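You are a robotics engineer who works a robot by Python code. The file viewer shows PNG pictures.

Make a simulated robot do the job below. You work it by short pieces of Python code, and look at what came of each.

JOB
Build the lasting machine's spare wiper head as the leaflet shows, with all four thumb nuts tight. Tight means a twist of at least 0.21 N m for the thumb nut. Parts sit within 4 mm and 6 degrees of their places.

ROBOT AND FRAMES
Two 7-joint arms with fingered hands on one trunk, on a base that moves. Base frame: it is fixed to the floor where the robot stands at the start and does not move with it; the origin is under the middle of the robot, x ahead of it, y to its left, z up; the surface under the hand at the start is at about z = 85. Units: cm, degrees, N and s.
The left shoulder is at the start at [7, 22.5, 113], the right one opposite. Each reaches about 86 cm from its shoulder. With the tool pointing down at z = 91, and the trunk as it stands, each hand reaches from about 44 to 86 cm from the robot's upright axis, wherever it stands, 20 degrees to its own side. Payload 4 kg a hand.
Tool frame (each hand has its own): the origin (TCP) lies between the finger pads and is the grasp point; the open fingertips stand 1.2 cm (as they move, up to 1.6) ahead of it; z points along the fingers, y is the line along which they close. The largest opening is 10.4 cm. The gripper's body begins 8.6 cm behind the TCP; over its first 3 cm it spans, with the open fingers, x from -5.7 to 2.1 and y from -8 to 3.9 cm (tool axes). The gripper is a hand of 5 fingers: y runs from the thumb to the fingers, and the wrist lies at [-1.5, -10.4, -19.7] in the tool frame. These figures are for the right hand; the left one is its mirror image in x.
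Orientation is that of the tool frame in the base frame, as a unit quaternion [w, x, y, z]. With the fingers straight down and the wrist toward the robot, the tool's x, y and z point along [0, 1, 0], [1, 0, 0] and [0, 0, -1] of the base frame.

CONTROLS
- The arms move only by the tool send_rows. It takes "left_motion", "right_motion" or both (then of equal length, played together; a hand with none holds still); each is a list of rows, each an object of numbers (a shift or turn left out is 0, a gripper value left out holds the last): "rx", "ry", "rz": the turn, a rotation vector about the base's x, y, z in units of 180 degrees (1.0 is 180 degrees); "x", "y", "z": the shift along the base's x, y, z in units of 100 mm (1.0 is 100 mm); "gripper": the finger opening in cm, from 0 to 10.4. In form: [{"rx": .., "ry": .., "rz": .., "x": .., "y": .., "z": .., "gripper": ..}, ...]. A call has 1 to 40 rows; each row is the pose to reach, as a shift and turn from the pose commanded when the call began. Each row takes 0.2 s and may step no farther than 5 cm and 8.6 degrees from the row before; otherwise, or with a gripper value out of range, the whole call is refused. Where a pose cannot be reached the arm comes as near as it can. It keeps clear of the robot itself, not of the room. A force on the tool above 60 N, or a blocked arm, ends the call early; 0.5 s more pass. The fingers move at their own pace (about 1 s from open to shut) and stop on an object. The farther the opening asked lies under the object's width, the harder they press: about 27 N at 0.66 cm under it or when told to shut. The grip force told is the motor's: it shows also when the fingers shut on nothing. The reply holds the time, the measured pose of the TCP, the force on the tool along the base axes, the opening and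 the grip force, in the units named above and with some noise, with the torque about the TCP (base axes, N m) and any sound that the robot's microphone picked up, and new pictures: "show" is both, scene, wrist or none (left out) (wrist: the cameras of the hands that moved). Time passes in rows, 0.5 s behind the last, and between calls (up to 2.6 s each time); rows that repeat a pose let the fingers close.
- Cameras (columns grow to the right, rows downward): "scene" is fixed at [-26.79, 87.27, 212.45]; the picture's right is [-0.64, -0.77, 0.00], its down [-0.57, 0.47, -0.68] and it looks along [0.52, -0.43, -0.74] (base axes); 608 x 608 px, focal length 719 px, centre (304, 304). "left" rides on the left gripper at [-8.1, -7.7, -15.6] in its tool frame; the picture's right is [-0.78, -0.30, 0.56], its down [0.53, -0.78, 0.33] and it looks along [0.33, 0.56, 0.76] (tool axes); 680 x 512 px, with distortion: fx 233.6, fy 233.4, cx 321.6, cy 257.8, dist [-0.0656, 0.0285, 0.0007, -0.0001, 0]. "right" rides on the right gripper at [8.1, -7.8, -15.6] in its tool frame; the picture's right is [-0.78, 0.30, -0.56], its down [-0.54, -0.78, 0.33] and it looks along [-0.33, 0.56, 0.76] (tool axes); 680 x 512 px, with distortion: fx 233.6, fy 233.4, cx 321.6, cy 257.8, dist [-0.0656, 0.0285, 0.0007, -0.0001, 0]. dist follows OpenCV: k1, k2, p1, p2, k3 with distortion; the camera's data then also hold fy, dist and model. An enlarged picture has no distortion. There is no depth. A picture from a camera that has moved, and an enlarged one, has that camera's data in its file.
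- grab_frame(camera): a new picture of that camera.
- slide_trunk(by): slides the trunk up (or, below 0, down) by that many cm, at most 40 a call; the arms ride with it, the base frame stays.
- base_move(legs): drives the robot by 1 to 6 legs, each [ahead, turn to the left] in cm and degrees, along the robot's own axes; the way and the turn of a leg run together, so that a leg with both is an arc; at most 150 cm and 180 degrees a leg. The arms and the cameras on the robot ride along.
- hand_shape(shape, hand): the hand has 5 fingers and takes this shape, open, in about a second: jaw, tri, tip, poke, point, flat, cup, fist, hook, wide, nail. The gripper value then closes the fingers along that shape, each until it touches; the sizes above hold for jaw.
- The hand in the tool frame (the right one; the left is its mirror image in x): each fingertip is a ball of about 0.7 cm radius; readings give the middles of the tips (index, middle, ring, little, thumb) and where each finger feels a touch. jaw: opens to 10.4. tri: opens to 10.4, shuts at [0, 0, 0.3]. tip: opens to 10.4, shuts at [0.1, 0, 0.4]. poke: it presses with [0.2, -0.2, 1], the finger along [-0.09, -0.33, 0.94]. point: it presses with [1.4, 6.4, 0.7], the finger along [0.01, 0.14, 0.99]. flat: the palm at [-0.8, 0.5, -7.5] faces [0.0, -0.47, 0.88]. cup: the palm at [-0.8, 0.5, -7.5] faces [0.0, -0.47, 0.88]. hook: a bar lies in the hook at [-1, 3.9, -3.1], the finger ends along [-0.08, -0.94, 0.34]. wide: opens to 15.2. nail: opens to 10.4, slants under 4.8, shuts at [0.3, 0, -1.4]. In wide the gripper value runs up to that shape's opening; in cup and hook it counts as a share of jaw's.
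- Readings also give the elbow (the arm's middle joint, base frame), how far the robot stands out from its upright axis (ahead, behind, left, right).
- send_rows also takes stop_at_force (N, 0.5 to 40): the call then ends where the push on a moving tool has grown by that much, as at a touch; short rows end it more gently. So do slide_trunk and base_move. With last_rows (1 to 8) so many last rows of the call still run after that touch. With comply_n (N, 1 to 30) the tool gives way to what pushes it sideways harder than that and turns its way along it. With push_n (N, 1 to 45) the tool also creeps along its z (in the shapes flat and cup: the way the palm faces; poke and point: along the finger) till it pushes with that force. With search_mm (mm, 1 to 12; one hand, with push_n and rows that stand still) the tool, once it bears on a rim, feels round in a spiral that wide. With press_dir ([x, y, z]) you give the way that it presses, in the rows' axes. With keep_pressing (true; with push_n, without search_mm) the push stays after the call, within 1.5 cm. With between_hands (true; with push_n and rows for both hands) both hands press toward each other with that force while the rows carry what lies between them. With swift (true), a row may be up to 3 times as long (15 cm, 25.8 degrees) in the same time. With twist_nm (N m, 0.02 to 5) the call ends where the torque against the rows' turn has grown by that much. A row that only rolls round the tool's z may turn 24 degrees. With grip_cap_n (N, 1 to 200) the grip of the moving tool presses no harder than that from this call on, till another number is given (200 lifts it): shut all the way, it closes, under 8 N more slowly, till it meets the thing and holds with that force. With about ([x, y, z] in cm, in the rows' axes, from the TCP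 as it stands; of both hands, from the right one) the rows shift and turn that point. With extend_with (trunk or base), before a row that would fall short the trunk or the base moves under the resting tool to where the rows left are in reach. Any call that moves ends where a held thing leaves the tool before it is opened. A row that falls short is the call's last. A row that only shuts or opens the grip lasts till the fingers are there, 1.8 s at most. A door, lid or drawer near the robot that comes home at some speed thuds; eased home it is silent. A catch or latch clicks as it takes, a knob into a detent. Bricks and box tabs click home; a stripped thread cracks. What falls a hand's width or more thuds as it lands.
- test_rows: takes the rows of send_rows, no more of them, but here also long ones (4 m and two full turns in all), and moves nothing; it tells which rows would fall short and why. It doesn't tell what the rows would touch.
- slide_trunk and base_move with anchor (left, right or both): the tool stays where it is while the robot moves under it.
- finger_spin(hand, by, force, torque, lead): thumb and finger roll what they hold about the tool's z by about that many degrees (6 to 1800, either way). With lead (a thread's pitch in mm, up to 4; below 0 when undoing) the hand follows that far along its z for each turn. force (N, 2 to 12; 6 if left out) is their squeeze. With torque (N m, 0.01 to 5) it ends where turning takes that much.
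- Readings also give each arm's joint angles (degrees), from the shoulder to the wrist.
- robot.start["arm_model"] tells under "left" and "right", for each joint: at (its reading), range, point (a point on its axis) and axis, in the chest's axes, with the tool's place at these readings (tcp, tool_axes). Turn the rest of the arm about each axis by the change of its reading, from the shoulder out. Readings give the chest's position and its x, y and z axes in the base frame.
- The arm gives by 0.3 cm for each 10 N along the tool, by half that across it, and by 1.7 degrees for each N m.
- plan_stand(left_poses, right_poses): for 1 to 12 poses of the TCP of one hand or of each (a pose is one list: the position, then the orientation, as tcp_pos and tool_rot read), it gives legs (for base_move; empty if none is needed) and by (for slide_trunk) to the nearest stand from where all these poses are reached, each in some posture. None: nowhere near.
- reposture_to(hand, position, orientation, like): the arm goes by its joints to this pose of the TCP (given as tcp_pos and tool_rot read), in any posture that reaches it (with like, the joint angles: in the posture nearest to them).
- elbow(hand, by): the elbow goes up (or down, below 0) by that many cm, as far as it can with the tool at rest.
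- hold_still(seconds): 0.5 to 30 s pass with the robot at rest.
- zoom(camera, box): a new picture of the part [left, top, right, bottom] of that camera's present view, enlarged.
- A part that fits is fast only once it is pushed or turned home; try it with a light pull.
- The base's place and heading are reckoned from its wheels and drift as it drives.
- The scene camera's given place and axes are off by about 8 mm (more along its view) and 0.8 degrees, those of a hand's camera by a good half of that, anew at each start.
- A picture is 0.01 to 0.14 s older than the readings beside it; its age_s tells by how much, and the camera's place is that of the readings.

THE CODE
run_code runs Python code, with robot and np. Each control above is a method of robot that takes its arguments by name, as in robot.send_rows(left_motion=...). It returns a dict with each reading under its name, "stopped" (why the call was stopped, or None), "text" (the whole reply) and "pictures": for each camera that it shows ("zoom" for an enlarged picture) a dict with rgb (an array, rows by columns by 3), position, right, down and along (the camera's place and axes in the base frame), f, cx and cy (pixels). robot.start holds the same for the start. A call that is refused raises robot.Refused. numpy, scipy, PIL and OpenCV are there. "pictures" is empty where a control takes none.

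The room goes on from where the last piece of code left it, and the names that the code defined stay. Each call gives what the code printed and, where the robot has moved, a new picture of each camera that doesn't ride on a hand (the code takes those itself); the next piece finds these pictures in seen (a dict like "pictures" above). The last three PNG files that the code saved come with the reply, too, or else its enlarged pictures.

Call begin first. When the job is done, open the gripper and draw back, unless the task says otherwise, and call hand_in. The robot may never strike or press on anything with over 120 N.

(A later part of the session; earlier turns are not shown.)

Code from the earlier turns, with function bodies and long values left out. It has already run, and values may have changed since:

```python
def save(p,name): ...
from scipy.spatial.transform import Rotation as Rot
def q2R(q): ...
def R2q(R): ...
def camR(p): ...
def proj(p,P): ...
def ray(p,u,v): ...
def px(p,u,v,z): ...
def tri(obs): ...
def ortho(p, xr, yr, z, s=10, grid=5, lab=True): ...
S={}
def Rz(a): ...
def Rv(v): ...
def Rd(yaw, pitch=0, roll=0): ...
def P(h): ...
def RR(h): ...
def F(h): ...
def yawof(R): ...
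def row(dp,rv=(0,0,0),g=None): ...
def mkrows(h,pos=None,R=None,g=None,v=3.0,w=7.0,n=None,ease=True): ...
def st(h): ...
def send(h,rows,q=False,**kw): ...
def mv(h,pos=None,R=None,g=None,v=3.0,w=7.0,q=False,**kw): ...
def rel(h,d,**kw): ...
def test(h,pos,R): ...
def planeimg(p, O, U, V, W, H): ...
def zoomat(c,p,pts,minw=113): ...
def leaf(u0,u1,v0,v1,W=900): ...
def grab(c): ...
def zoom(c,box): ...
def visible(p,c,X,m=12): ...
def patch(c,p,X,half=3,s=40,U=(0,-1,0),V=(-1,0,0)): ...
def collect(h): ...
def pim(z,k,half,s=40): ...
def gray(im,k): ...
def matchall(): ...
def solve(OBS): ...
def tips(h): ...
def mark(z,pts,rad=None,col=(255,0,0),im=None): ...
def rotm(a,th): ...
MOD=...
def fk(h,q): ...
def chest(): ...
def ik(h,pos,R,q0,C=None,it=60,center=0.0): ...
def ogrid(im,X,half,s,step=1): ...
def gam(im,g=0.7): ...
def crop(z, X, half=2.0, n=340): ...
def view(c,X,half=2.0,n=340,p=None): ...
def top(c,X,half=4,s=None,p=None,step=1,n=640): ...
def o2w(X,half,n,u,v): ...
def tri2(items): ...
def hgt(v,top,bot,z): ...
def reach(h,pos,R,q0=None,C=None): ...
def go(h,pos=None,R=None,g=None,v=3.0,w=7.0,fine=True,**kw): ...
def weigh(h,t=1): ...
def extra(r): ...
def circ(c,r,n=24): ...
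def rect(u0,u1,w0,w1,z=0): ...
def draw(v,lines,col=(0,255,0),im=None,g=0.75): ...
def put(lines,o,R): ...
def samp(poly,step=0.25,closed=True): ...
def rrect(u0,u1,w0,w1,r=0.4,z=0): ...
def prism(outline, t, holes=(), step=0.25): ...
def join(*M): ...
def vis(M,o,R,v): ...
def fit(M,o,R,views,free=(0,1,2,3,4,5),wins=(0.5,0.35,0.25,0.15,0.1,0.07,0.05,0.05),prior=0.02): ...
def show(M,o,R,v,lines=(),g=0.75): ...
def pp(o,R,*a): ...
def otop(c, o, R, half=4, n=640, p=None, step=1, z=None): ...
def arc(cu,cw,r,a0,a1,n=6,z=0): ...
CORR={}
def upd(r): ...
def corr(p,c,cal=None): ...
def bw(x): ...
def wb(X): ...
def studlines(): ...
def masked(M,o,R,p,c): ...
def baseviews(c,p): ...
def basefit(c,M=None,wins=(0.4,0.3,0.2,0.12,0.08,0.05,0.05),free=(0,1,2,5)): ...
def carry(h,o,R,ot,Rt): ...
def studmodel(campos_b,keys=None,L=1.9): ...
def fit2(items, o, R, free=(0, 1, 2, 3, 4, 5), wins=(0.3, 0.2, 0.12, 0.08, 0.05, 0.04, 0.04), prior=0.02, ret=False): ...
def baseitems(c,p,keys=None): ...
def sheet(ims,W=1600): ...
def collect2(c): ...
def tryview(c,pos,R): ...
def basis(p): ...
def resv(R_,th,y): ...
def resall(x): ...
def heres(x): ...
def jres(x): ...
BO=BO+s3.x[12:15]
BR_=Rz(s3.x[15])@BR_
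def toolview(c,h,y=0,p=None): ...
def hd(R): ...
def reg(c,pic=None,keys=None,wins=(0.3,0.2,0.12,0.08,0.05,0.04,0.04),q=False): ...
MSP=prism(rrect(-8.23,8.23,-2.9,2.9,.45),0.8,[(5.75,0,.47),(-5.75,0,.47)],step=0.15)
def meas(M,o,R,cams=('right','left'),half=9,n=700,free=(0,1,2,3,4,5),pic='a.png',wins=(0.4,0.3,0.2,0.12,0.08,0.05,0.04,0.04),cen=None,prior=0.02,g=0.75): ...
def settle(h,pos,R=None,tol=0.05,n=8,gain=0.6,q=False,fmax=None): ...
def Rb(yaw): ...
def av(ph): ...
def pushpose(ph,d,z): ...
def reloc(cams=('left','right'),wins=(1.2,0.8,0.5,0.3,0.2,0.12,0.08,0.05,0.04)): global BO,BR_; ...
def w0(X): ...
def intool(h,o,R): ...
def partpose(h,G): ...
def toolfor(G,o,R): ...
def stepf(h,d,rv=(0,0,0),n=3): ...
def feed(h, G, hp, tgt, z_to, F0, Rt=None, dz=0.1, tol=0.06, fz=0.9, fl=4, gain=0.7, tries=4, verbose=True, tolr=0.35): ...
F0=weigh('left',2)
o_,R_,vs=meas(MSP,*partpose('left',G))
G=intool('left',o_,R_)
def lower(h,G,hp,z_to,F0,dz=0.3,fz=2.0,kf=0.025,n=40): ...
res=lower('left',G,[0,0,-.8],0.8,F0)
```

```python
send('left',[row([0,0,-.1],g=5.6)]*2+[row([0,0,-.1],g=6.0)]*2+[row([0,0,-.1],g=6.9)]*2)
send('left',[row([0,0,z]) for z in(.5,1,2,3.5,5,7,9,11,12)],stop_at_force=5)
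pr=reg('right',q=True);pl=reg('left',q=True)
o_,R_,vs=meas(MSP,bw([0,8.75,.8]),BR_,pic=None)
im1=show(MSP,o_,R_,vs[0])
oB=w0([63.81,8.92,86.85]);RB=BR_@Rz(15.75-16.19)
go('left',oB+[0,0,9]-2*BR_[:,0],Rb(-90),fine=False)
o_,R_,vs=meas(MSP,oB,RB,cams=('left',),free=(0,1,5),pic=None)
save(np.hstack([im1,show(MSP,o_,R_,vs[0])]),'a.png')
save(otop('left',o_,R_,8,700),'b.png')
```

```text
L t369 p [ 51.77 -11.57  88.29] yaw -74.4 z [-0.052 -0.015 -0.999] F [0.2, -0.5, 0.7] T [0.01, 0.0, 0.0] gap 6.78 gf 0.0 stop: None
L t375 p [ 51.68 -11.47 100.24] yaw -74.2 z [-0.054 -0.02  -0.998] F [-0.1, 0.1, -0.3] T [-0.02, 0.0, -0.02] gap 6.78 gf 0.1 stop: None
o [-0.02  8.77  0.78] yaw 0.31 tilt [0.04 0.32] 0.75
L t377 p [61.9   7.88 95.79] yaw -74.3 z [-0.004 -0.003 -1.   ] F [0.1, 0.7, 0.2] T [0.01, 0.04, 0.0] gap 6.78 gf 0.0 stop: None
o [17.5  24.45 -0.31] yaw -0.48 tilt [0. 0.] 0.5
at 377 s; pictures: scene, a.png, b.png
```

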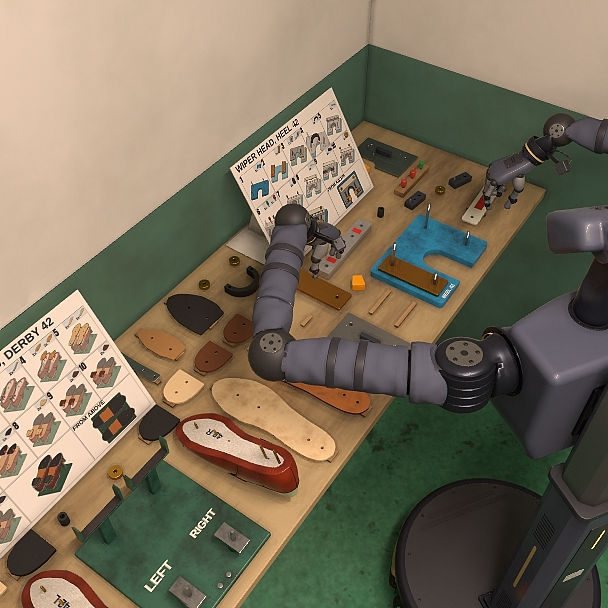

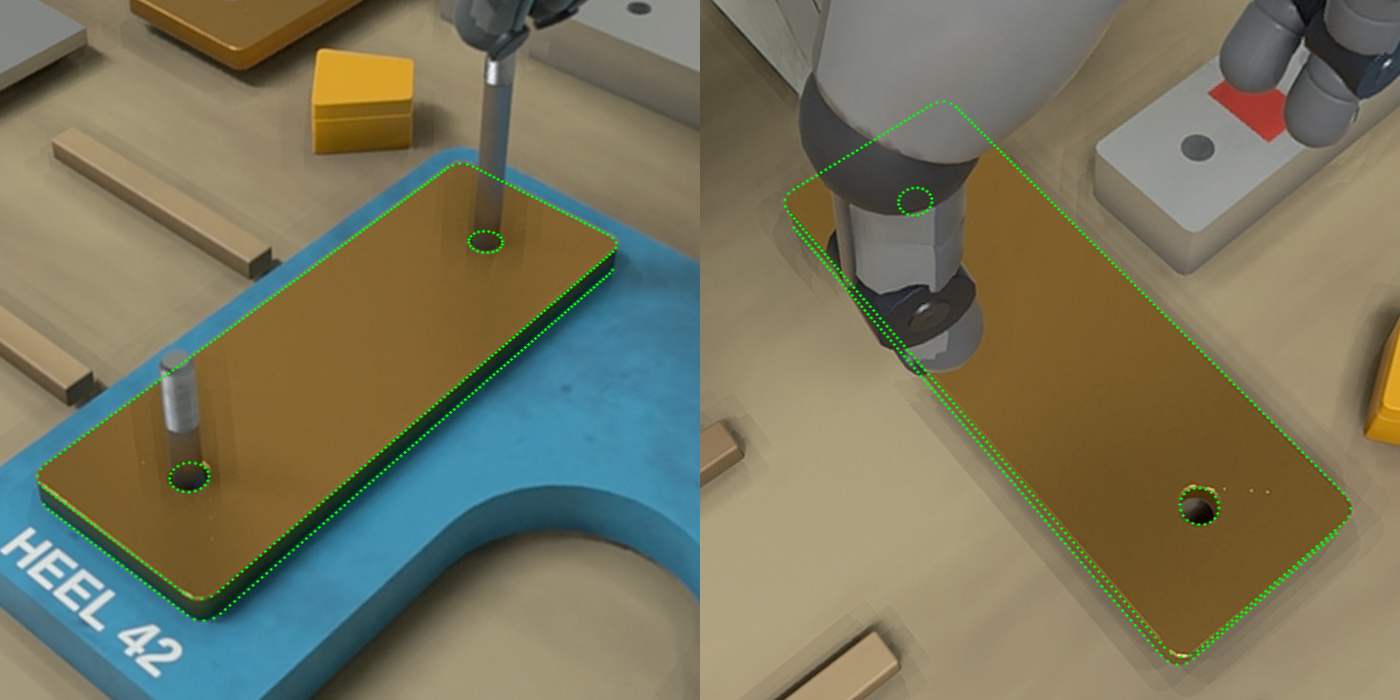

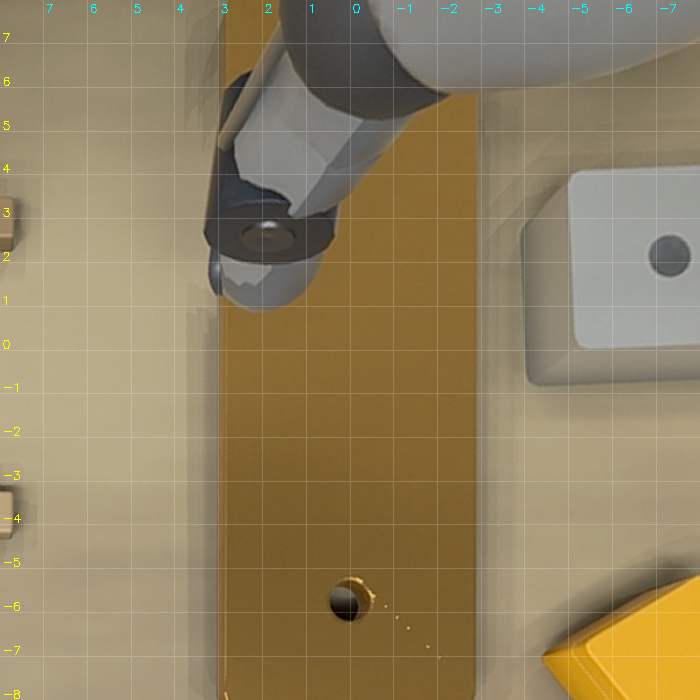

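```python
oB,RB=o_.copy(),R_.copy()
obar=w0([70.28,-5.4,87.28]);Rbar=BR_@Rz(18.1-16.19)
go('left',obar+[0,0,8],Rd(hd(Rbar)),g=5.6,fine=False)
save(otop('left',obar,Rbar,12,840),'a.png')
save(otop('right',obar,Rbar,12,840),'b.png')
```

```text
L t380 p [70.08 -5.97 95.34] yaw 18.2 z [-0.002  0.001 -1.   ] F [1.1, 0.7, -0.4] T [-0.03, 0.03, -0.01] gap 5.48 gf 0.1 stop: None
at 380 s; pictures: scene, a.png, b.png
```

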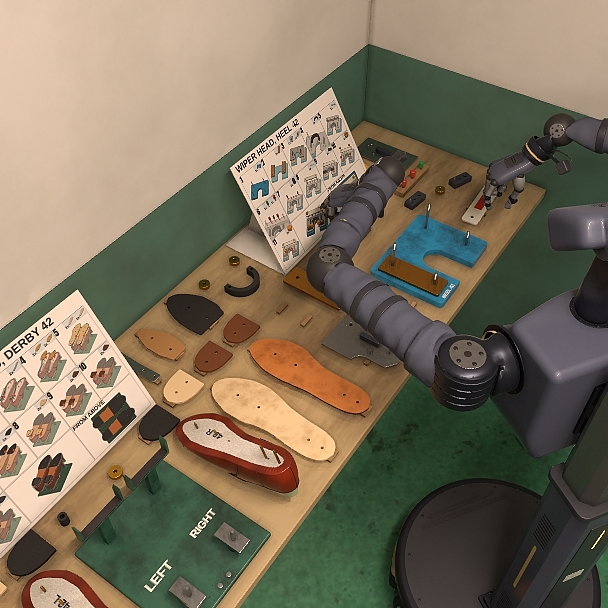

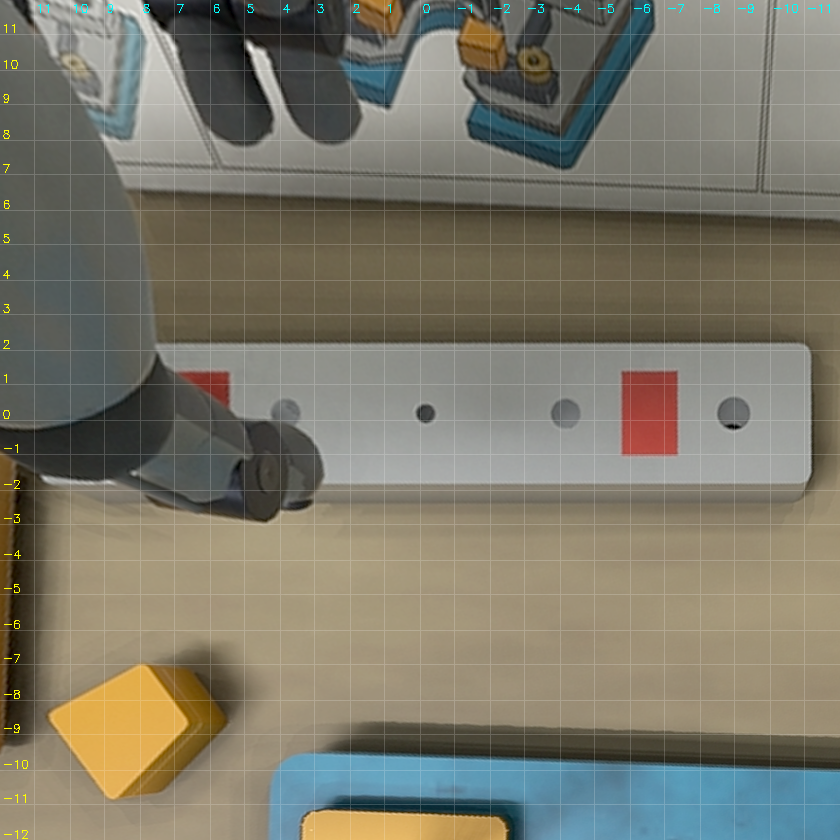

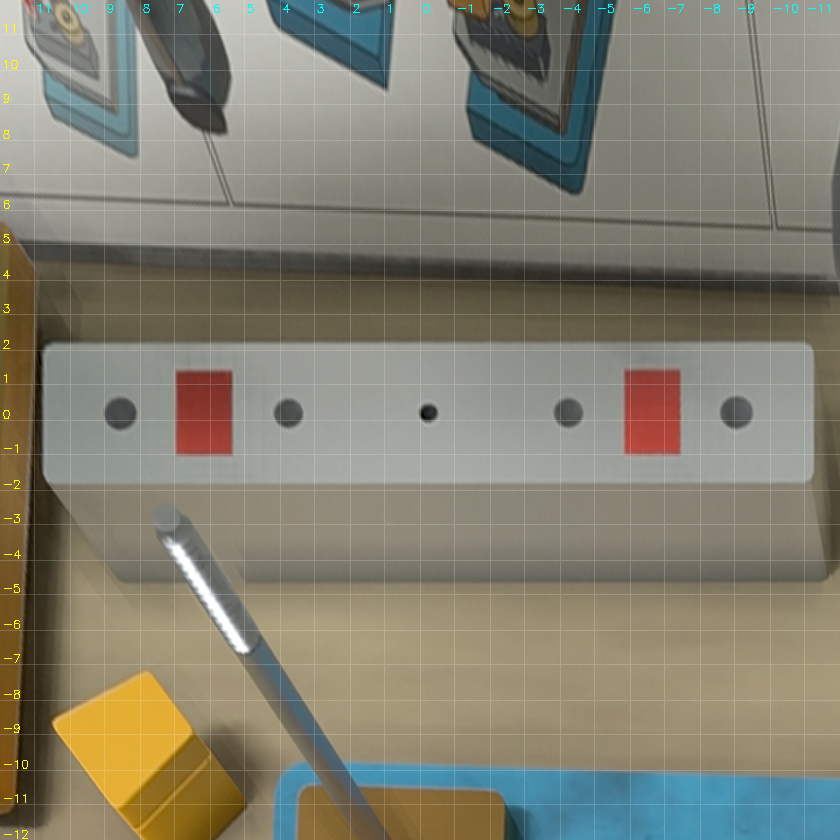

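```python
def down(h,pos,R=None,v=0.4,f=3,g=None):
    r=mv(h,pos,R,g=g,v=v,stop_at_force=f)
    if r['stopped']: print(S.get(h+'_touch'));raise RuntimeError('touched early')
def grip(h,g,cap):
    send(h,[row([0,0,0],g=g)]*2,grip_cap_n=cap,q=True);f=weigh(h,.5);print(P(h).round(2),'gf',S[h+'_gripper_force']);return f
obar=obar+Rbar@[0.2,-0.2,0]
down('left',obar+[0,0,-0.75],Rd(hd(Rbar)))
grip('left',2.8,18)
send('left',[row([0,0,0.15*i]) for i in range(1,5)],q=True);weigh('left',1)
d=Rbar@[-0.3,-2.2,0]
send('left',[row(d*i/5) for i in range(1,6)],q=True)
send('left',[row([0,0,-0.15*i]) for i in range(1,5)],q=True);weigh('left',.5)
send('left',[row([0,0,0],g=5.6)]*2,q=True)
send('left',[row([0,0,z]) for z in(1,2.5,4.5,7)],q=True)
obar=obar+d
go('left',oB+[0,0,7],Rd(hd(RB)-90),g=6.9,fine=False)
o_,R_,vs=meas(MSP,oB,RB,cams=('left',),free=(0,1,5));oB,RB=o_,R_
```

```text
L t386 p [70.5  -5.86 86.47] yaw 17.6 z [-0.002  0.001 -1.   ] F [0.4, 0.0, 0.2] T [-0.04, 0.0, 0.01] gap 5.48 gf 0.2 stop: None
mean F [-0.41, -0.44, -0.35] T [0.01, -0.01, -0.04] gap 3.44 touch [[-0.91, 2.01, 0.43], [0.95, 1.91, 0.32], None, None, [-0.01, -2.01, 0.32]]
[70.5  -5.85 86.45] gf 17.8
mean F [-0.11, 0.26, -5.02] T [0.02, -0.01, -0.04] gap 3.41 touch [[-0.8, 2.0, 0.38], [0.94, 2.06, 0.4], None, None, [0.02, -1.95, 0.25]]
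mean F [-0.03, 0.15, -4.68] T [-0.02, -0.01, 0.01] gap 3.41 touch [[-0.72, 1.92, 0.38], [0.93, 1.95, 0.41], None, None, [-0.01, -1.94, 0.23]]
L t400 p [64.22  8.51 93.91] yaw -74.7 z [ 0.003 -0.004 -1.   ] F [0.4, -0.8, 0.3] T [0.0, -0.01, -0.01] gap 6.79 gf 0.0 stop: None
o [17.5  24.57 -0.31] yaw -0.22 tilt [0. 0.] 0.57
at 400 s; pictures: scene, a.png
```

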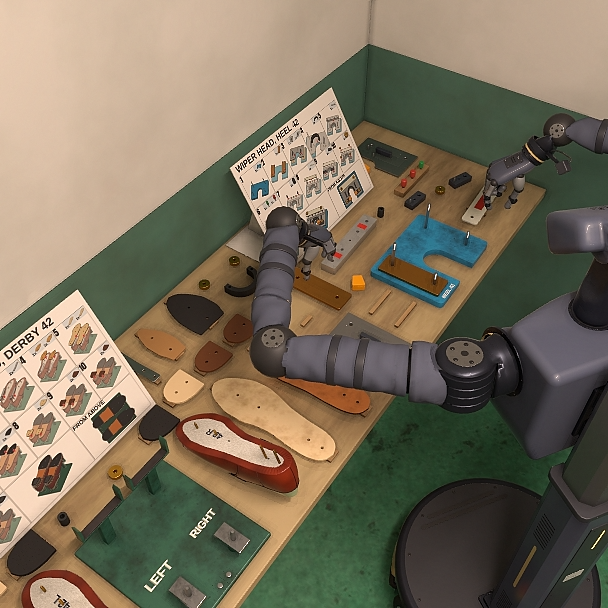

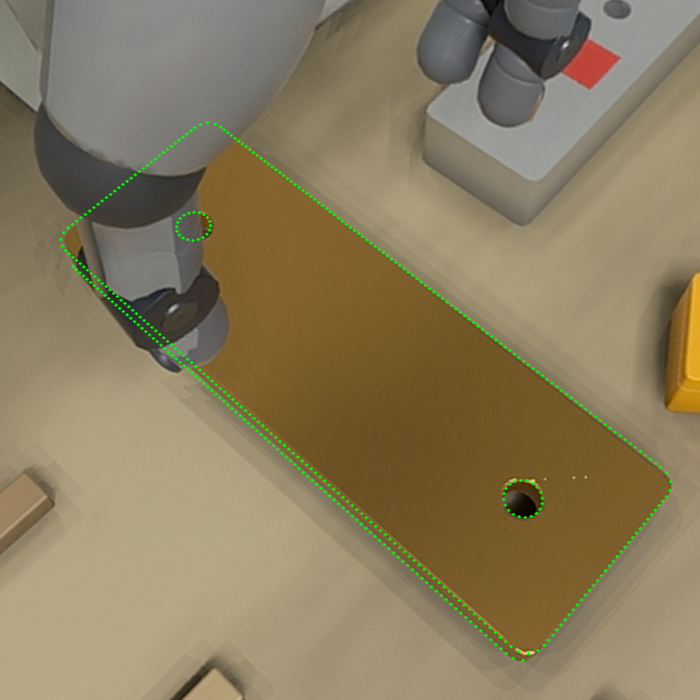

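```python
Rg=Rd(hd(RB)-90)
down('left',oB+[0,0,1.0],Rg)
settle('left',oB+[0,0,0.5],Rg,tol=.08,n=4,gain=.8)
r=rel('left',[0,0,-1.2],v=.1,stop_at_force=2);weigh('left',.5);print(P('left'))
assert P('left')[2]<86.6
grip('left',4.6,14)
send('left',[row([0,0,0.2*i]) for i in range(1,8)]);weigh('left',2)
o_,R_,vs=meas(MSP,oB+[0,0,1.3],RB,cams=('right','left'));G=intool('left',o_,R_);print(G[0].round(2))
```

```text
L t404 p [63.89  8.6  87.73] yaw -74.3 z [-0.004 -0.001 -1.   ] F [-0.2, 0.2, -0.3] T [-0.02, -0.04, 0.04] gap 6.79 gf 0.1 stop: None
settled 3 [ 0.    0.11 -0.02] | L t406 p [63.93  8.68 87.33] yaw -74.3 z [-0.004 -0.001 -1.   ] F [0.2, 0.4, 0.6] T [-0.02, -0.01, -0.01] gap 6.79 gf 0.0 stop: None
L t409 p [63.88  8.52 86.21] yaw -74.5 z [ 0.002 -0.002 -1.   ] F [-0.2, 0.1, 1.8] T [-0.08, 0.01, -0.01] gap 6.78 gf 0.0 stop: None
mean F [-0.51, 0.09, 0.92] T [-0.06, -0.05, -0.03] gap 6.78 touch [None, [1.25, 4.19, 1.21], None, None, None]
[63.89  8.51 86.2 ]
mean F [-0.46, 0.77, 1.25] T [-0.01, 0.05, -0.01] gap 5.28 touch [[-0.85, 3.15, 0.53], [0.91, 2.98, 0.35], None, None, [-0.02, -2.95, 0.4]]
[63.89  8.52 86.2 ] gf 13.8
L t414 p [63.81  8.65 87.46] yaw -74.5 z [ 0.    -0.002 -1.   ] F [-0.8, -0.6, -6.4] T [-0.02, 0.03, 0.0] gap 5.26 gf 14.2 stop: None
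mean F [-0.08, -0.29, -6.35] T [0.0, -0.01, 0.03] gap 5.17 touch [[-0.79, 3.01, 0.39], [0.86, 2.97, 0.38], None, None, [0.05, -2.76, 0.29]]
o [17.6  24.56  0.65] yaw -2.02 tilt [ 1.93 -0.01] 0.51
[ 0.18  0.12 -0.35]
at 416 s; pictures: scene, a.png
```

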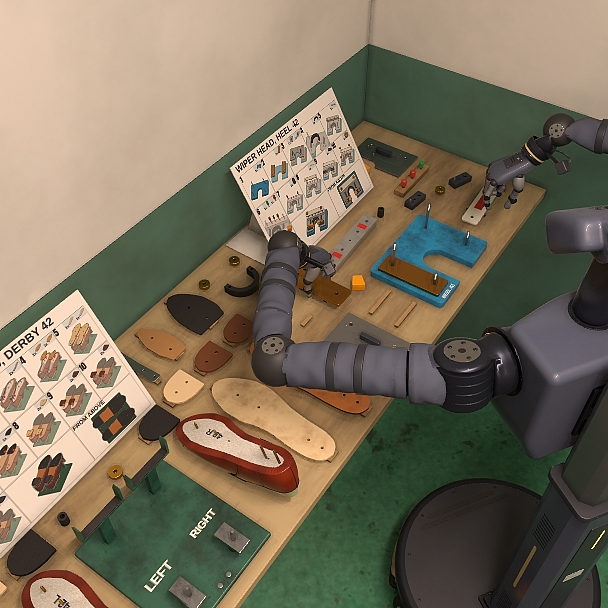

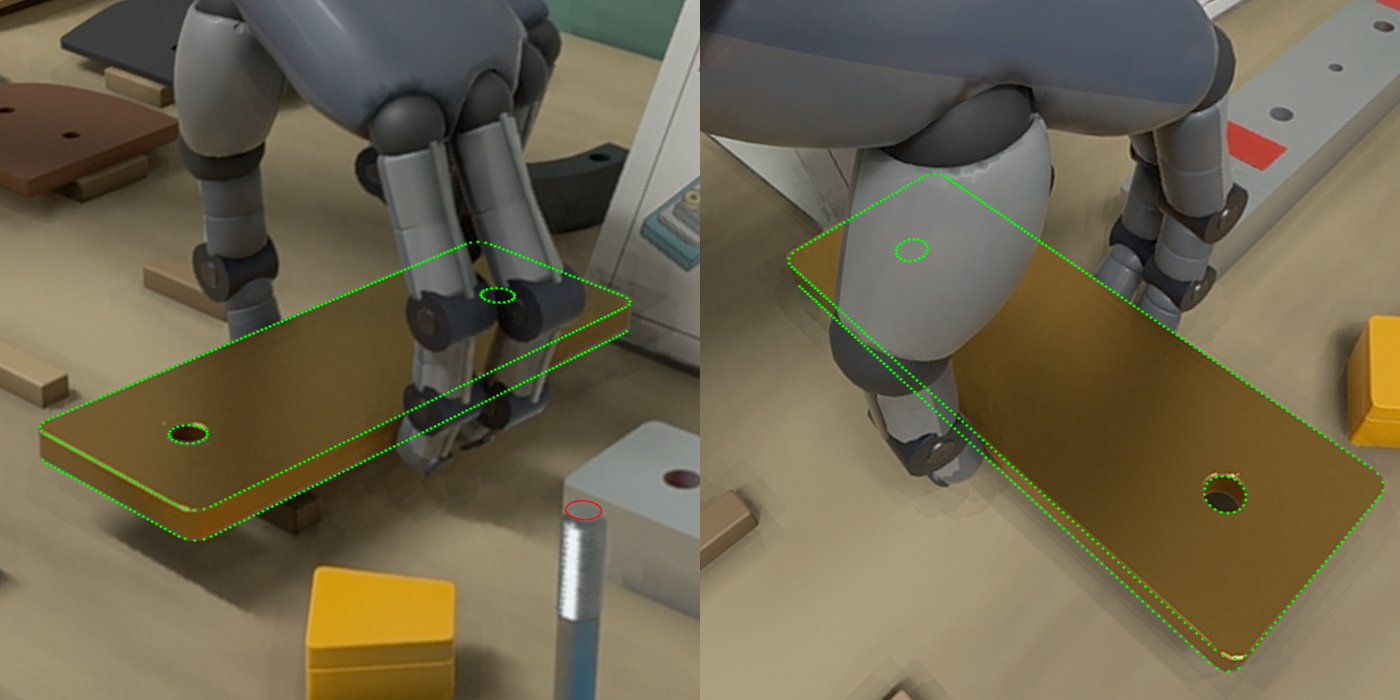

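```python
def wall():
    # clearance of the right elbow and wrist from the side wall, which is at w=-44.5 of the base plate
    wr=P('right')+RR('right')@[-1.5,-10.4,-19.7]
    return round(wb(S['right_elbow'])[1]+44.5,1),round(wb(wr)[1]+44.5,1)
print(wb(w0([53.3,-65.5,85])),wb(w0([112,-50,85])))
go('right',[46,-45,100],Rd(55),fine=False);print(wall())
rel('left',[0,0,10.7],v=1.2)
go('left',*toolfor(G,bw([0,-8.75,10.8]),BR_),v=2,w=4,fine=False);print(S['left_joint angles'])
F0=weigh('left',2)
pr=reg('right');pl=reg('left')
o_,R_,vs=meas(MSP,*partpose('left',G));G=intool('left',o_,R_);print(G[0].round(2))
```

```text
[-13.55118137 -44.00947427  -2.16144682] [ 47.14265431 -45.49214412  -2.16144682]
R t417 p [ 46.06 -45.05  99.94] yaw 55.2 z [-0.003  0.003 -1.   ] F [0.2, 0.5, -0.8] T [-0.03, -0.04, 0.01] gap 2.8 gf 0.0 stop: None
(np.float64(24.1), np.float64(14.6))
L t419 p [64.03  8.53 98.04] yaw -74.3 z [-0.002 -0.    -1.   ] F [1.0, 0.4, -6.1] T [-0.01, 0.02, 0.0] gap 5.15 gf 13.6 stop: None
L t424 p [ 56.02 -28.22  97.72] yaw -72.3 z [ 0.036  0.006 -0.999] F [-0.9, 0.3, -7.0] T [-0.02, 0.05, 0.02] gap 5.15 gf 13.8 stop: None
[92.9, 9.2, -84.3, 70.4, 83.5, -60.1, 8.0]
mean F [0.05, -0.05, -6.41] T [0.01, 0.01, -0.03] gap 5.15 touch [[-0.77, 2.99, 0.39], [0.8, 2.92, 0.38], None, None, [-0.06, -2.81, 0.33]]
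reg right o [ 0.01 -0.12 -0.2 ] yaw -0.06 tilt [0.06 0.06] 0.76
reg left o [ 0.14 -0.1  -0.08] yaw -0.03 tilt [-0.54 -0.23] 0.71
o [-0.18 -8.64 11.01] yaw 1.35 tilt [0.88 1.17] 0.57
[ 0.03 -0.02 -0.47]
at 426 s; pictures: scene, a.png
```

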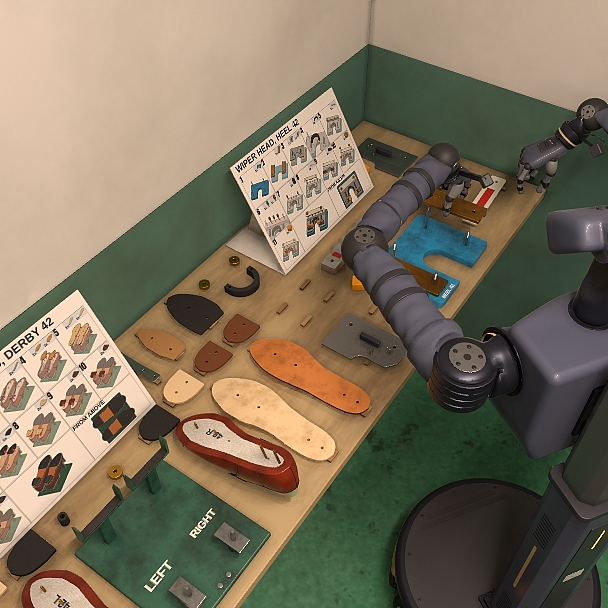

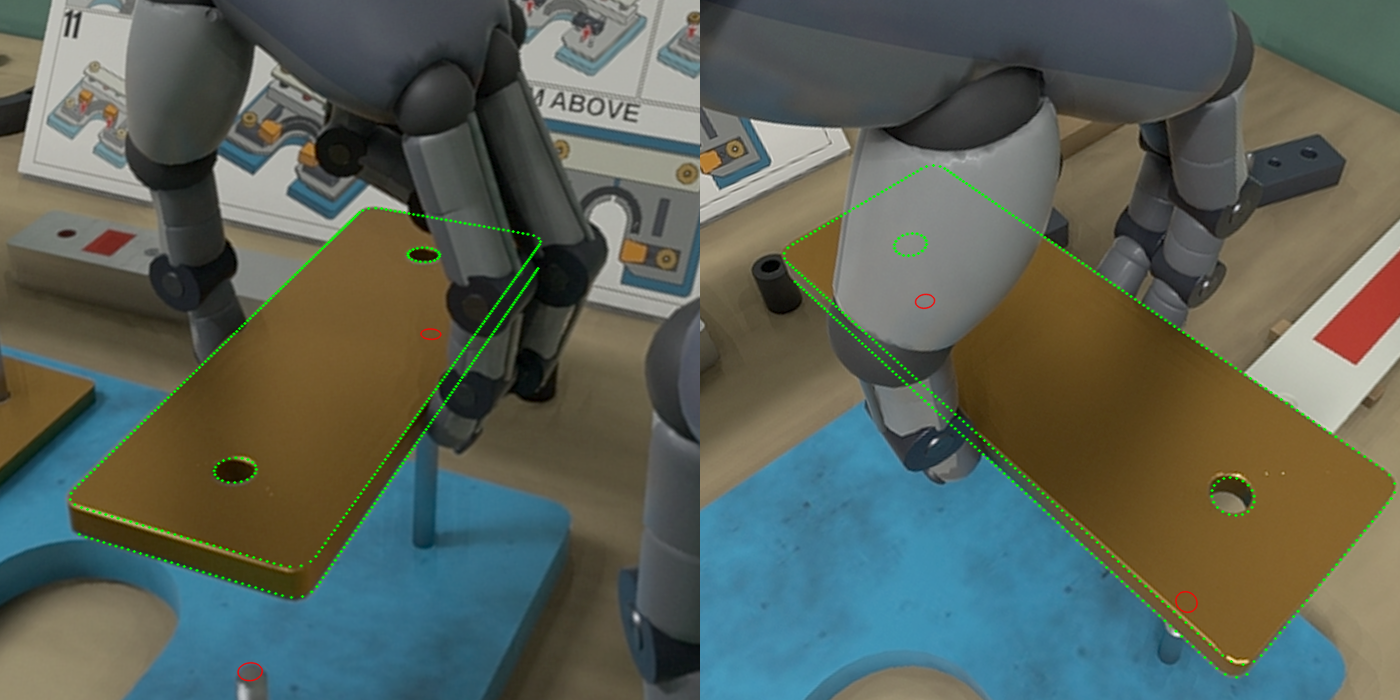

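```python
def reg(c,pic=None,keys=None,wins=(0.3,0.2,0.12,0.08,0.05,0.04,0.04),q=False):
    CORR.pop(c,None);p=grab(c);it=baseitems(c,p,keys)
    o,R,inl=fit2(it,BO,BR_,free=(0,1,2,5),wins=wins)
    if not q: print('reg',c,end=' ');pp(wb(o),BR_.T@R,round(inl,2))
    if pic: save(sheet([show(M,o,R,v) for M,v in it],1560),pic)
    A_=BR_@R.T;CORR[c]=(A_,BO-A_@o);return grab(c)
def remeas(h,M,G,pic='a.png',**kw):
    reg('right');reg('left')
    o_,R_,vs=meas(M,*partpose(h,G),pic=pic,**kw);G=intool(h,o_,R_);print('G',G[0].round(2));return G
G=remeas('left',MSP,G,pic=None)
feed('left',G,[5.75,0,-.8],[5.75,-8.75],8.7,F0,BR_,dz=.5,verbose=False,tol=.1)
G=remeas('left',MSP,G)
res=feed('left',G,[5.75,0,-.8],[5.75,-8.75],7.7,F0,tol=.07)
```

```text
reg right o [ 0.02 -0.1  -0.22] yaw -0.03 tilt [0. 0.] 0.77
reg left o [ 0.14 -0.1  -0.07] yaw -0.02 tilt [0. 0.] 0.7
o [-0.26 -8.65 11.03] yaw 1.09 tilt [0.69 0.71] 0.49
G [-0.04 -0.01 -0.49]
done 6 (-0.04 0.05 z8.74|-0.1 -0.2 -0.2) (-0.02 0.08 z8.66|0.1 0.1 0.1)
reg right o [ 0.02 -0.1  -0.21] yaw -0.04 tilt [0. 0.] 0.73
reg left o [ 0.    0.06 -0.1 ] yaw 0.00 tilt [0. 0.] 0.7
o [-0.   -8.74  9.4 ] yaw -0.22 tilt [ 0.92 -1.05] 0.48
G [-0.04  0.07 -0.4 ]
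done 25 (0.14 0.04 z8.09|-0.2 -0.1 -0.1) (0.08 -0.13 z7.95|0.1 0.5 0.2) (-0.06 -0.02 z8.01|-0.3 0.0 0.1) (0.05 0.21 z7.96|-0.2 -0.3 0.3) (-0.08 -0.15 z7.86|-0.4 0.1 -0.1) (-0.11 -0.01 z7.89|-0.1 -0.1 0.0) (0.07 0.02 z7.98|-1.3 -0.7 -0.1) (0.08 0.04 z7.96|-2.1 -1.0 0.2) (0.08 0.04 z7.92|-2.2 -1.1 -0.1) (0.01 -0.02 z7.84|-1.0 -1.4 0.0) (0.08 -0.15 z7.73|-1.1 -0.7 0.5) (0.14 -0.01 z7.73|-1.2 -1.3 0.1) (-0.11 0.07 z7.59|-0.3 -2.1 0.3) (0.05 0.09 z7.73|-0.0 -1.1 0.3)
at 449 s; pictures: scene, a.png
```

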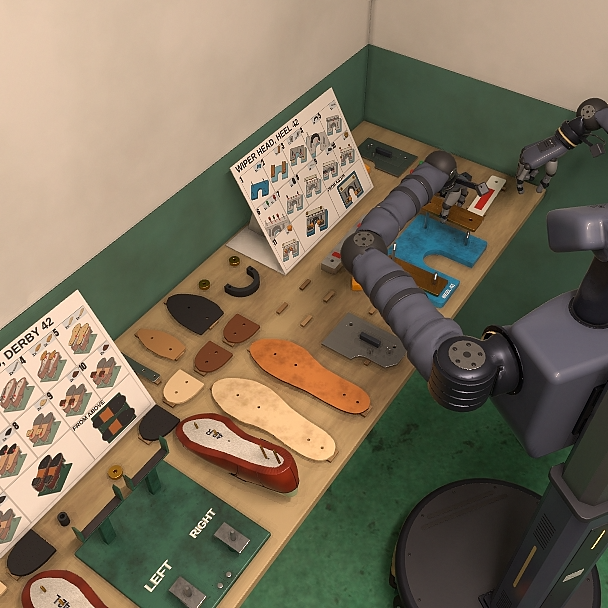

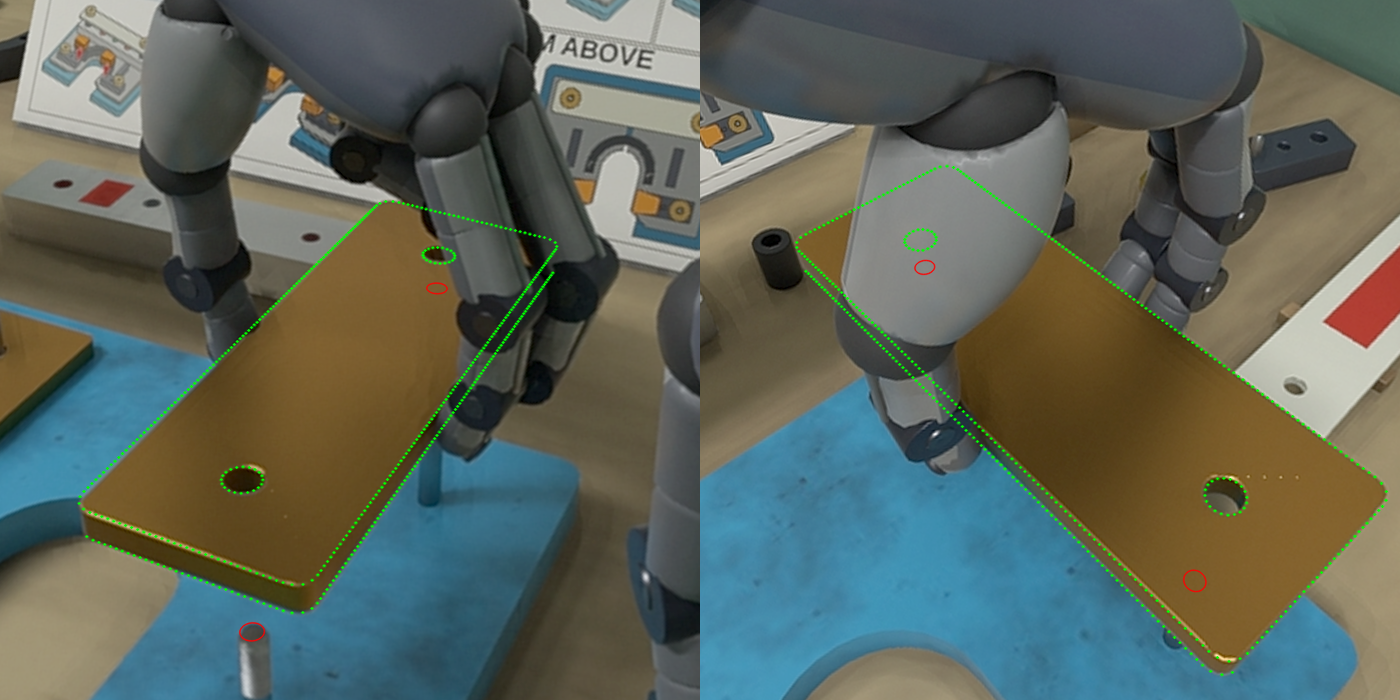

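```python
res=lower('left',G,[5.75,0,-.8],5.2,F0,kf=.04);assert res=='done'
G=remeas('left',MSP,G)
o_,R_=partpose('left',G);print(wb(o_+R_@[-5.75,0,-.8]).round(2),wb(o_+R_@[5.75,0,-.8]).round(2))
```

```text
done (5.75 -8.76 z7.48|-0.0 -1.1 0.2) (5.69 -9.00 z7.07|0.2 -1.6 0.4) (5.91 -8.79 z6.73|0.3 -1.3 0.7) (5.77 -8.87 z6.50|-0.3 0.2 0.1) (5.85 -8.90 z6.27|0.3 -0.3 0.4) (5.68 -8.83 z5.78|-0.1 0.0 0.0) (5.70 -8.79 z5.58|-0.2 0.6 0.0) (5.70 -8.81 z5.29|-0.2 0.2 -0.3) (5.72 -8.68 z5.14|0.1 0.1 0.1)
reg right o [ 0.03 -0.1  -0.21] yaw -0.05 tilt [0. 0.] 0.74
reg left o [ 0.08 -0.07 -0.03] yaw 0.01 tilt [0. 0.] 0.73
o [-0.   -8.69  6.08] yaw -0.07 tilt [-2.18 -0.29] 0.52
G [-0.02  0.08 -0.46]
[-5.72 -8.68  5.06] [ 5.77 -8.69  5.5 ]
at 456 s; pictures: scene, a.png
```

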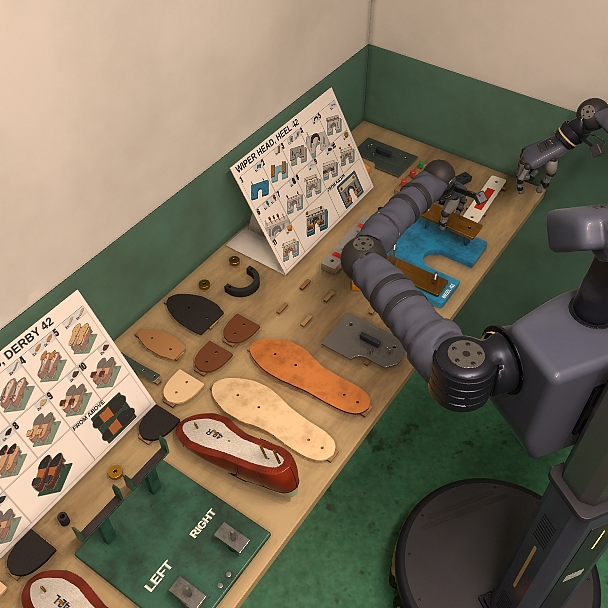

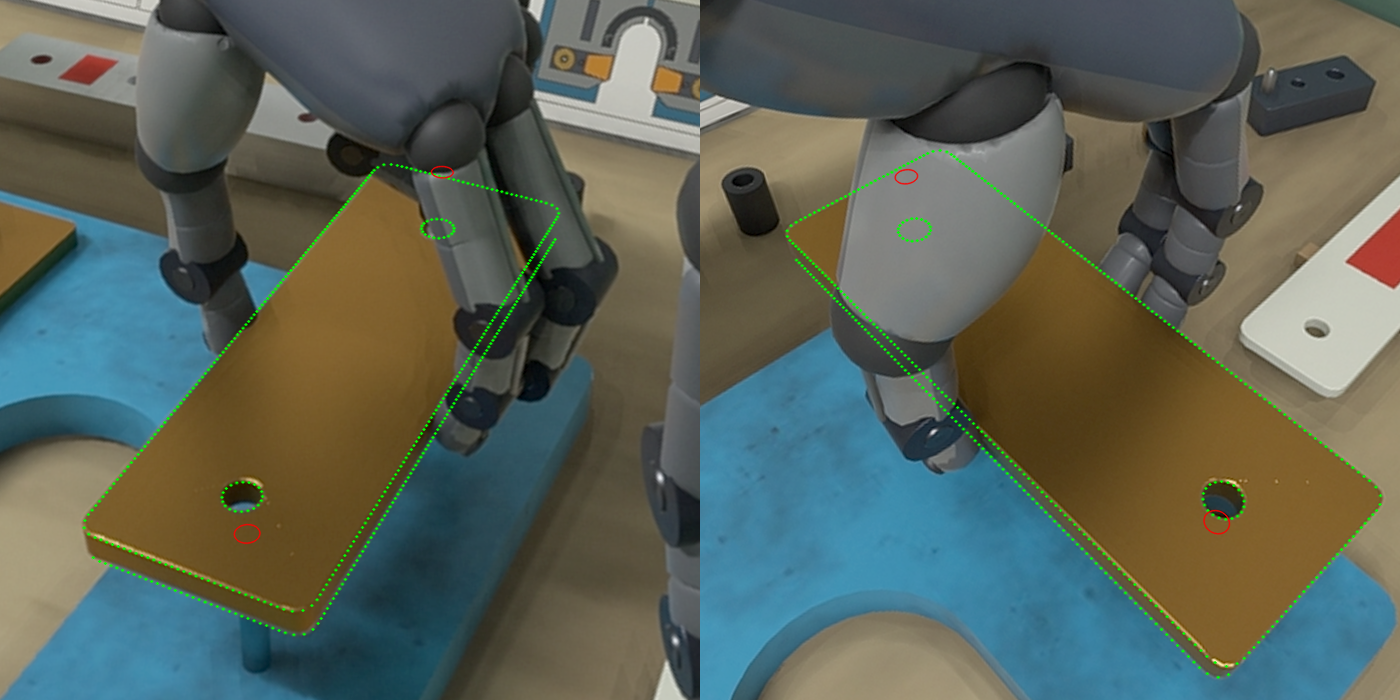

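```python
res=feed('left',G,[-5.75,0,-.8],[-5.75,-8.75],4.1,F0,tol=.08)
assert res=='done'
res=lower('left',G,[0,0,-.8],0.75,F0,kf=.04);weigh('left',.5)
save(np.hstack([gam(view(c,bw([0,-8.75,3]),9,500)['rgb']) for c in('right','left')]),'a.png')
```

```text
done 16 (0.10 -0.01 z5.14|0.1 0.1 -0.2) (-0.00 -0.01 z5.01|-0.2 -0.2 0.4) (-0.01 -0.02 z4.71|-0.4 0.2 0.1) (-0.04 0.01 z4.79|0.1 0.1 0.2) (0.07 -0.21 z4.66|-0.3 -0.1 0.0) (-0.00 -0.02 z4.66|0.8 -2.7 -0.2) (-0.03 -0.02 z4.62|1.1 -3.0 0.3) (-0.17 0.04 z4.55|0.2 -2.1 0.8) (-0.11 -0.03 z4.42|-0.6 -2.2 0.2) (0.11 0.06 z4.47|-0.9 -2.2 -0.3) (0.11 0.06 z4.47|-1.3 -2.4 -0.3) (0.03 0.05 z4.46|0.2 -1.9 0.7) (0.00 0.08 z4.07|-0.1 -1.2 0.0) (-0.01 0.07 z4.06|-0.4 -1.0 0.1)
done (0.15 -8.80 z4.24|0.4 -0.5 -0.1) (0.11 -8.74 z3.89|-0.1 -0.0 0.3) (0.14 -8.77 z3.55|-0.3 -0.8 0.3) (0.10 -8.73 z3.33|-0.2 -1.3 0.2) (-0.01 -8.79 z2.92|-0.1 -0.6 -0.5) (0.16 -8.81 z2.65|-0.4 -1.2 0.9) (-0.07 -8.82 z2.33|0.1 0.3 -0.1) (-0.04 -8.89 z2.08|-0.2 -0.1 -0.2) (0.07 -8.83 z1.59|0.2 -0.0 -0.1) (-0.03 -8.70 z1.41|0.1 -0.0 0.2) (-0.06 -8.85 z1.21|0.2 -0.3 -0.4) (-0.05 -8.75 z0.85|-0.4 -0.4 -0.2) (0.05 -8.80 z0.76|0.1 0.2 0.1)
mean F [-0.01, -0.17, -6.1] T [-0.02, -0.01, 0.02] gap 5.14 touch [[-0.76, 3.03, 0.41], [0.85, 2.95, 0.39], None, None, [0.03, -2.79, 0.31]]
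at 478 s; pictures: scene, a.png
```

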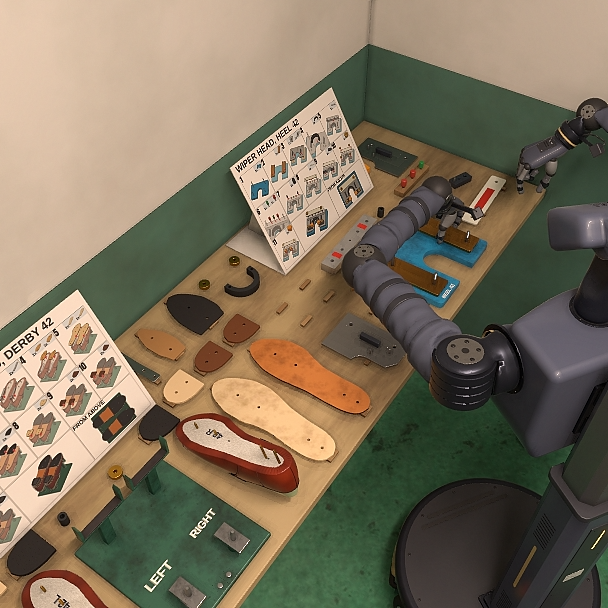

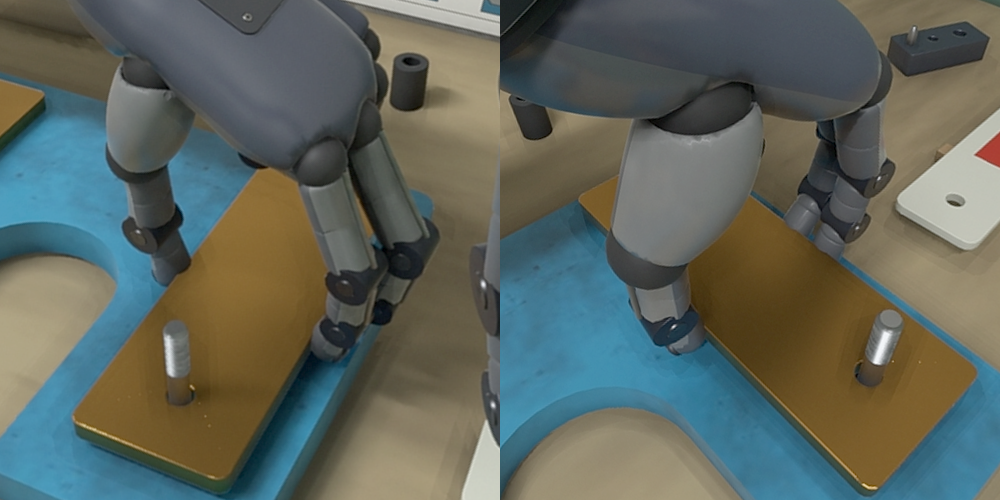

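```python
send('left',[row([0,0,-.1],g=5.6)]*2+[row([0,0,-.1],g=6.0)]*2+[row([0,0,-.1],g=6.9)]*2,q=True)
send('left',[row([0,0,z]) for z in(.5,1,2,3.5,5,7,9,11,12)],stop_at_force=5)
pr=reg('right',q=True);pl=reg('left',q=True)
o_,R_,vs=meas(MSP,bw([0,-8.75,.8]),BR_,pic=None)
go('left',[50,22,102],Rd(-10),fine=False)
go('right',[46,-14,102],Rd(60),fine=False)
# part frame of the right wiper: origin midway between its two holes
h1=w0([49.92,10.42,86.65]);oW=h1-5.75*BR_[:,0];RW=BR_.copy()
cen=oW+RW@[0,3,0]
save(np.hstack([otop('left',cen,RW,9.5,760,z=[0,3,0]),otop('right',cen,RW,9.5,760,z=[0,3,0])]),'a.png')
print(wb(grab('left')['position']),wb(grab('right')['position']),wb(oW))
```

```text
L t486 p [ 56.18 -28.35 100.2 ] yaw -73.5 z [ 0.047  0.021 -0.999] F [0.0, 0.3, -0.3] T [-0.03, -0.01, -0.02] gap 7.04 gf 0.1 stop: None
o [-0.03 -8.76  0.78] yaw 0.05 tilt [-0.03  0.27] 0.82
L t490 p [ 50.24  21.94 101.93] yaw -10.0 z [ 0.004 -0.005 -1.   ] F [-0.3, 0.1, 0.2] T [0.05, -0.01, 0.0] gap 7.04 gf 0.1 stop: None
NOT MOVED: right hand would fall short: row 11 (row 11: joint 1, 2 at its end (1 is at the shoulder); short by 2.1 cm and 0.0 degrees; another posture of the arm reaches the last pose; with extend_with the robot looks for a place from which the rows are in reach)
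right fingertips at the last pose, as now bent (base frame): [[47.0, -12.1, 101.5], [46.6, -14.7, 106.6], [47.8, -15.8, 107.5], [48.7, -16.4, 108.1
Traceback (most recent call last):
  File "code65", line 7, in <module>
    go('right',[46,-14,102],Rd(60),fine=False)
    ~~^^^^^^^^^^^^^^^^^^^^^^^^^^^^^^^^^^^^^^^^
  File "code23", line 10, in go
    if not t['text'].startswith('every'): print('NOT MOVED:',t['text'][:400]);raise RuntimeError('reach')
                                                                              ^^^^^^^^^^^^^^^^^^^^^^^^^^^
RuntimeError: reach
at 490 s; pictures: scene, 1333_zoom.png, 1336_zoom.png, 1338_zoom.png
```

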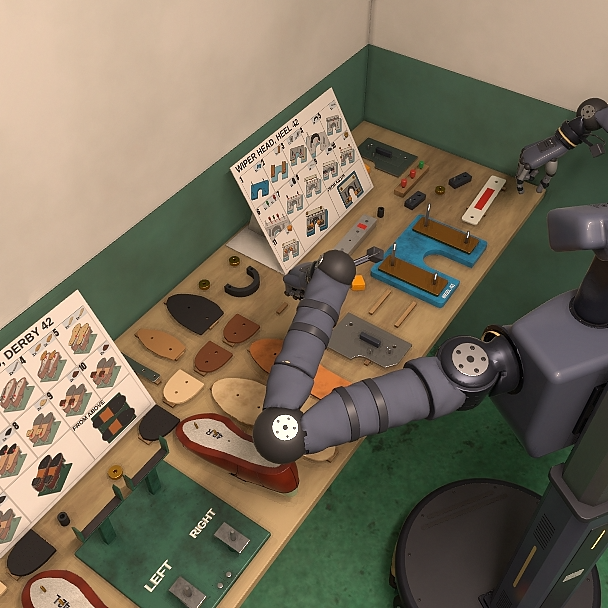

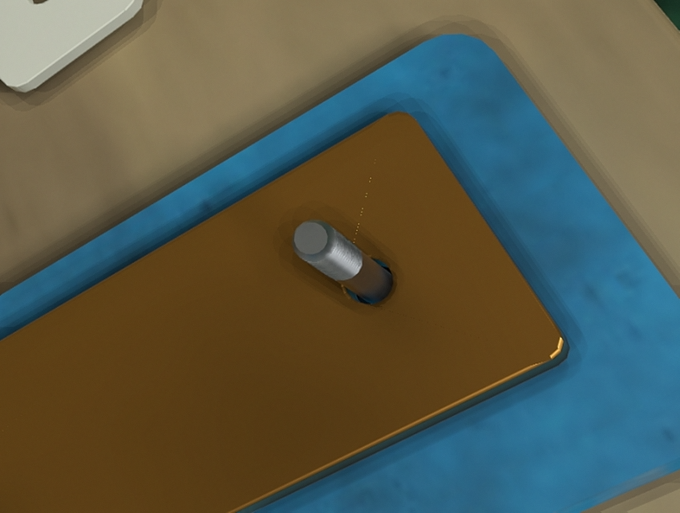

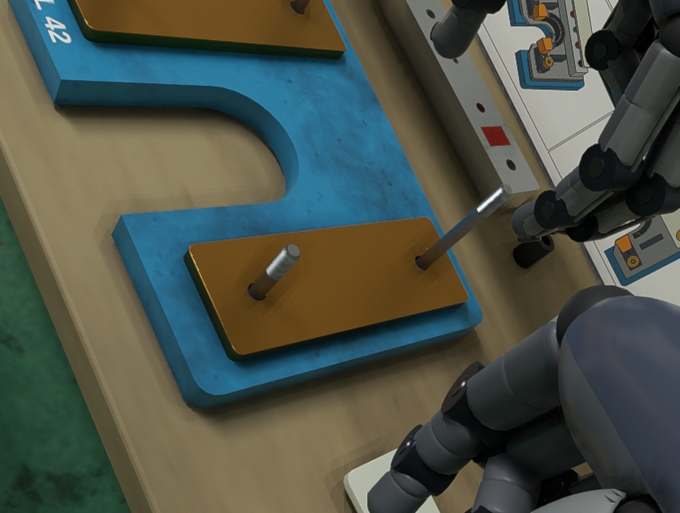

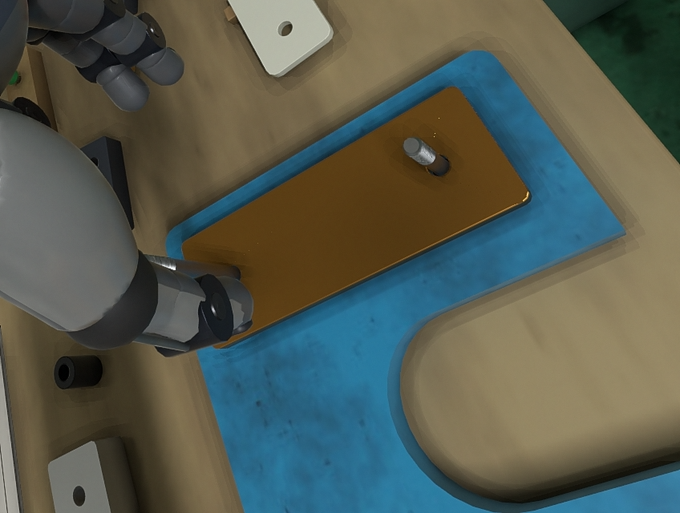

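```python
print(S['right_joint angles'],S['left_joint angles'])
rng=np.random.default_rng(0)
def sols(h,pos,R,n=25,C=None):
    out=[];rg=MOD[h][5]
    for i in range(n):
        q,e,m,el=ik(h,pos,R,rg[:,0]+(rg[:,1]-rg[:,0])*rng.uniform(.15,.85,7),C,center=1)
        if e<0.1 and not any(np.abs(q-o[0]).max()<25 for o in out): out.append((q,m,el))
    return sorted(out,key=lambda x:-x[1])
tp,tR=np.array([45,-28,110.]),Rd(20)
for q,m,el in sols('right',tp,tR,30): print(q.round(0),round(m),el.round(0))
```

```text
[-62.4, 127.7, 58.6, 77.7, 140.5, -65.0, -62.2] [101.5, 93.5, -80.7, 134.7, 75.8, -80.9, 50.0]
[108.  48. -82. 108.  93. -73.  25.] 36 [ 14. -53. 120.]
[ 101.   47.  -73.  108.  -90.   78. -155.] 17 [ 15. -53. 118.]
[-41. 136.  59. 108. 112. -51.  20.] 11 [  9. -49. 131.]
at 490 s; pictures: none, as the robot has not moved
```

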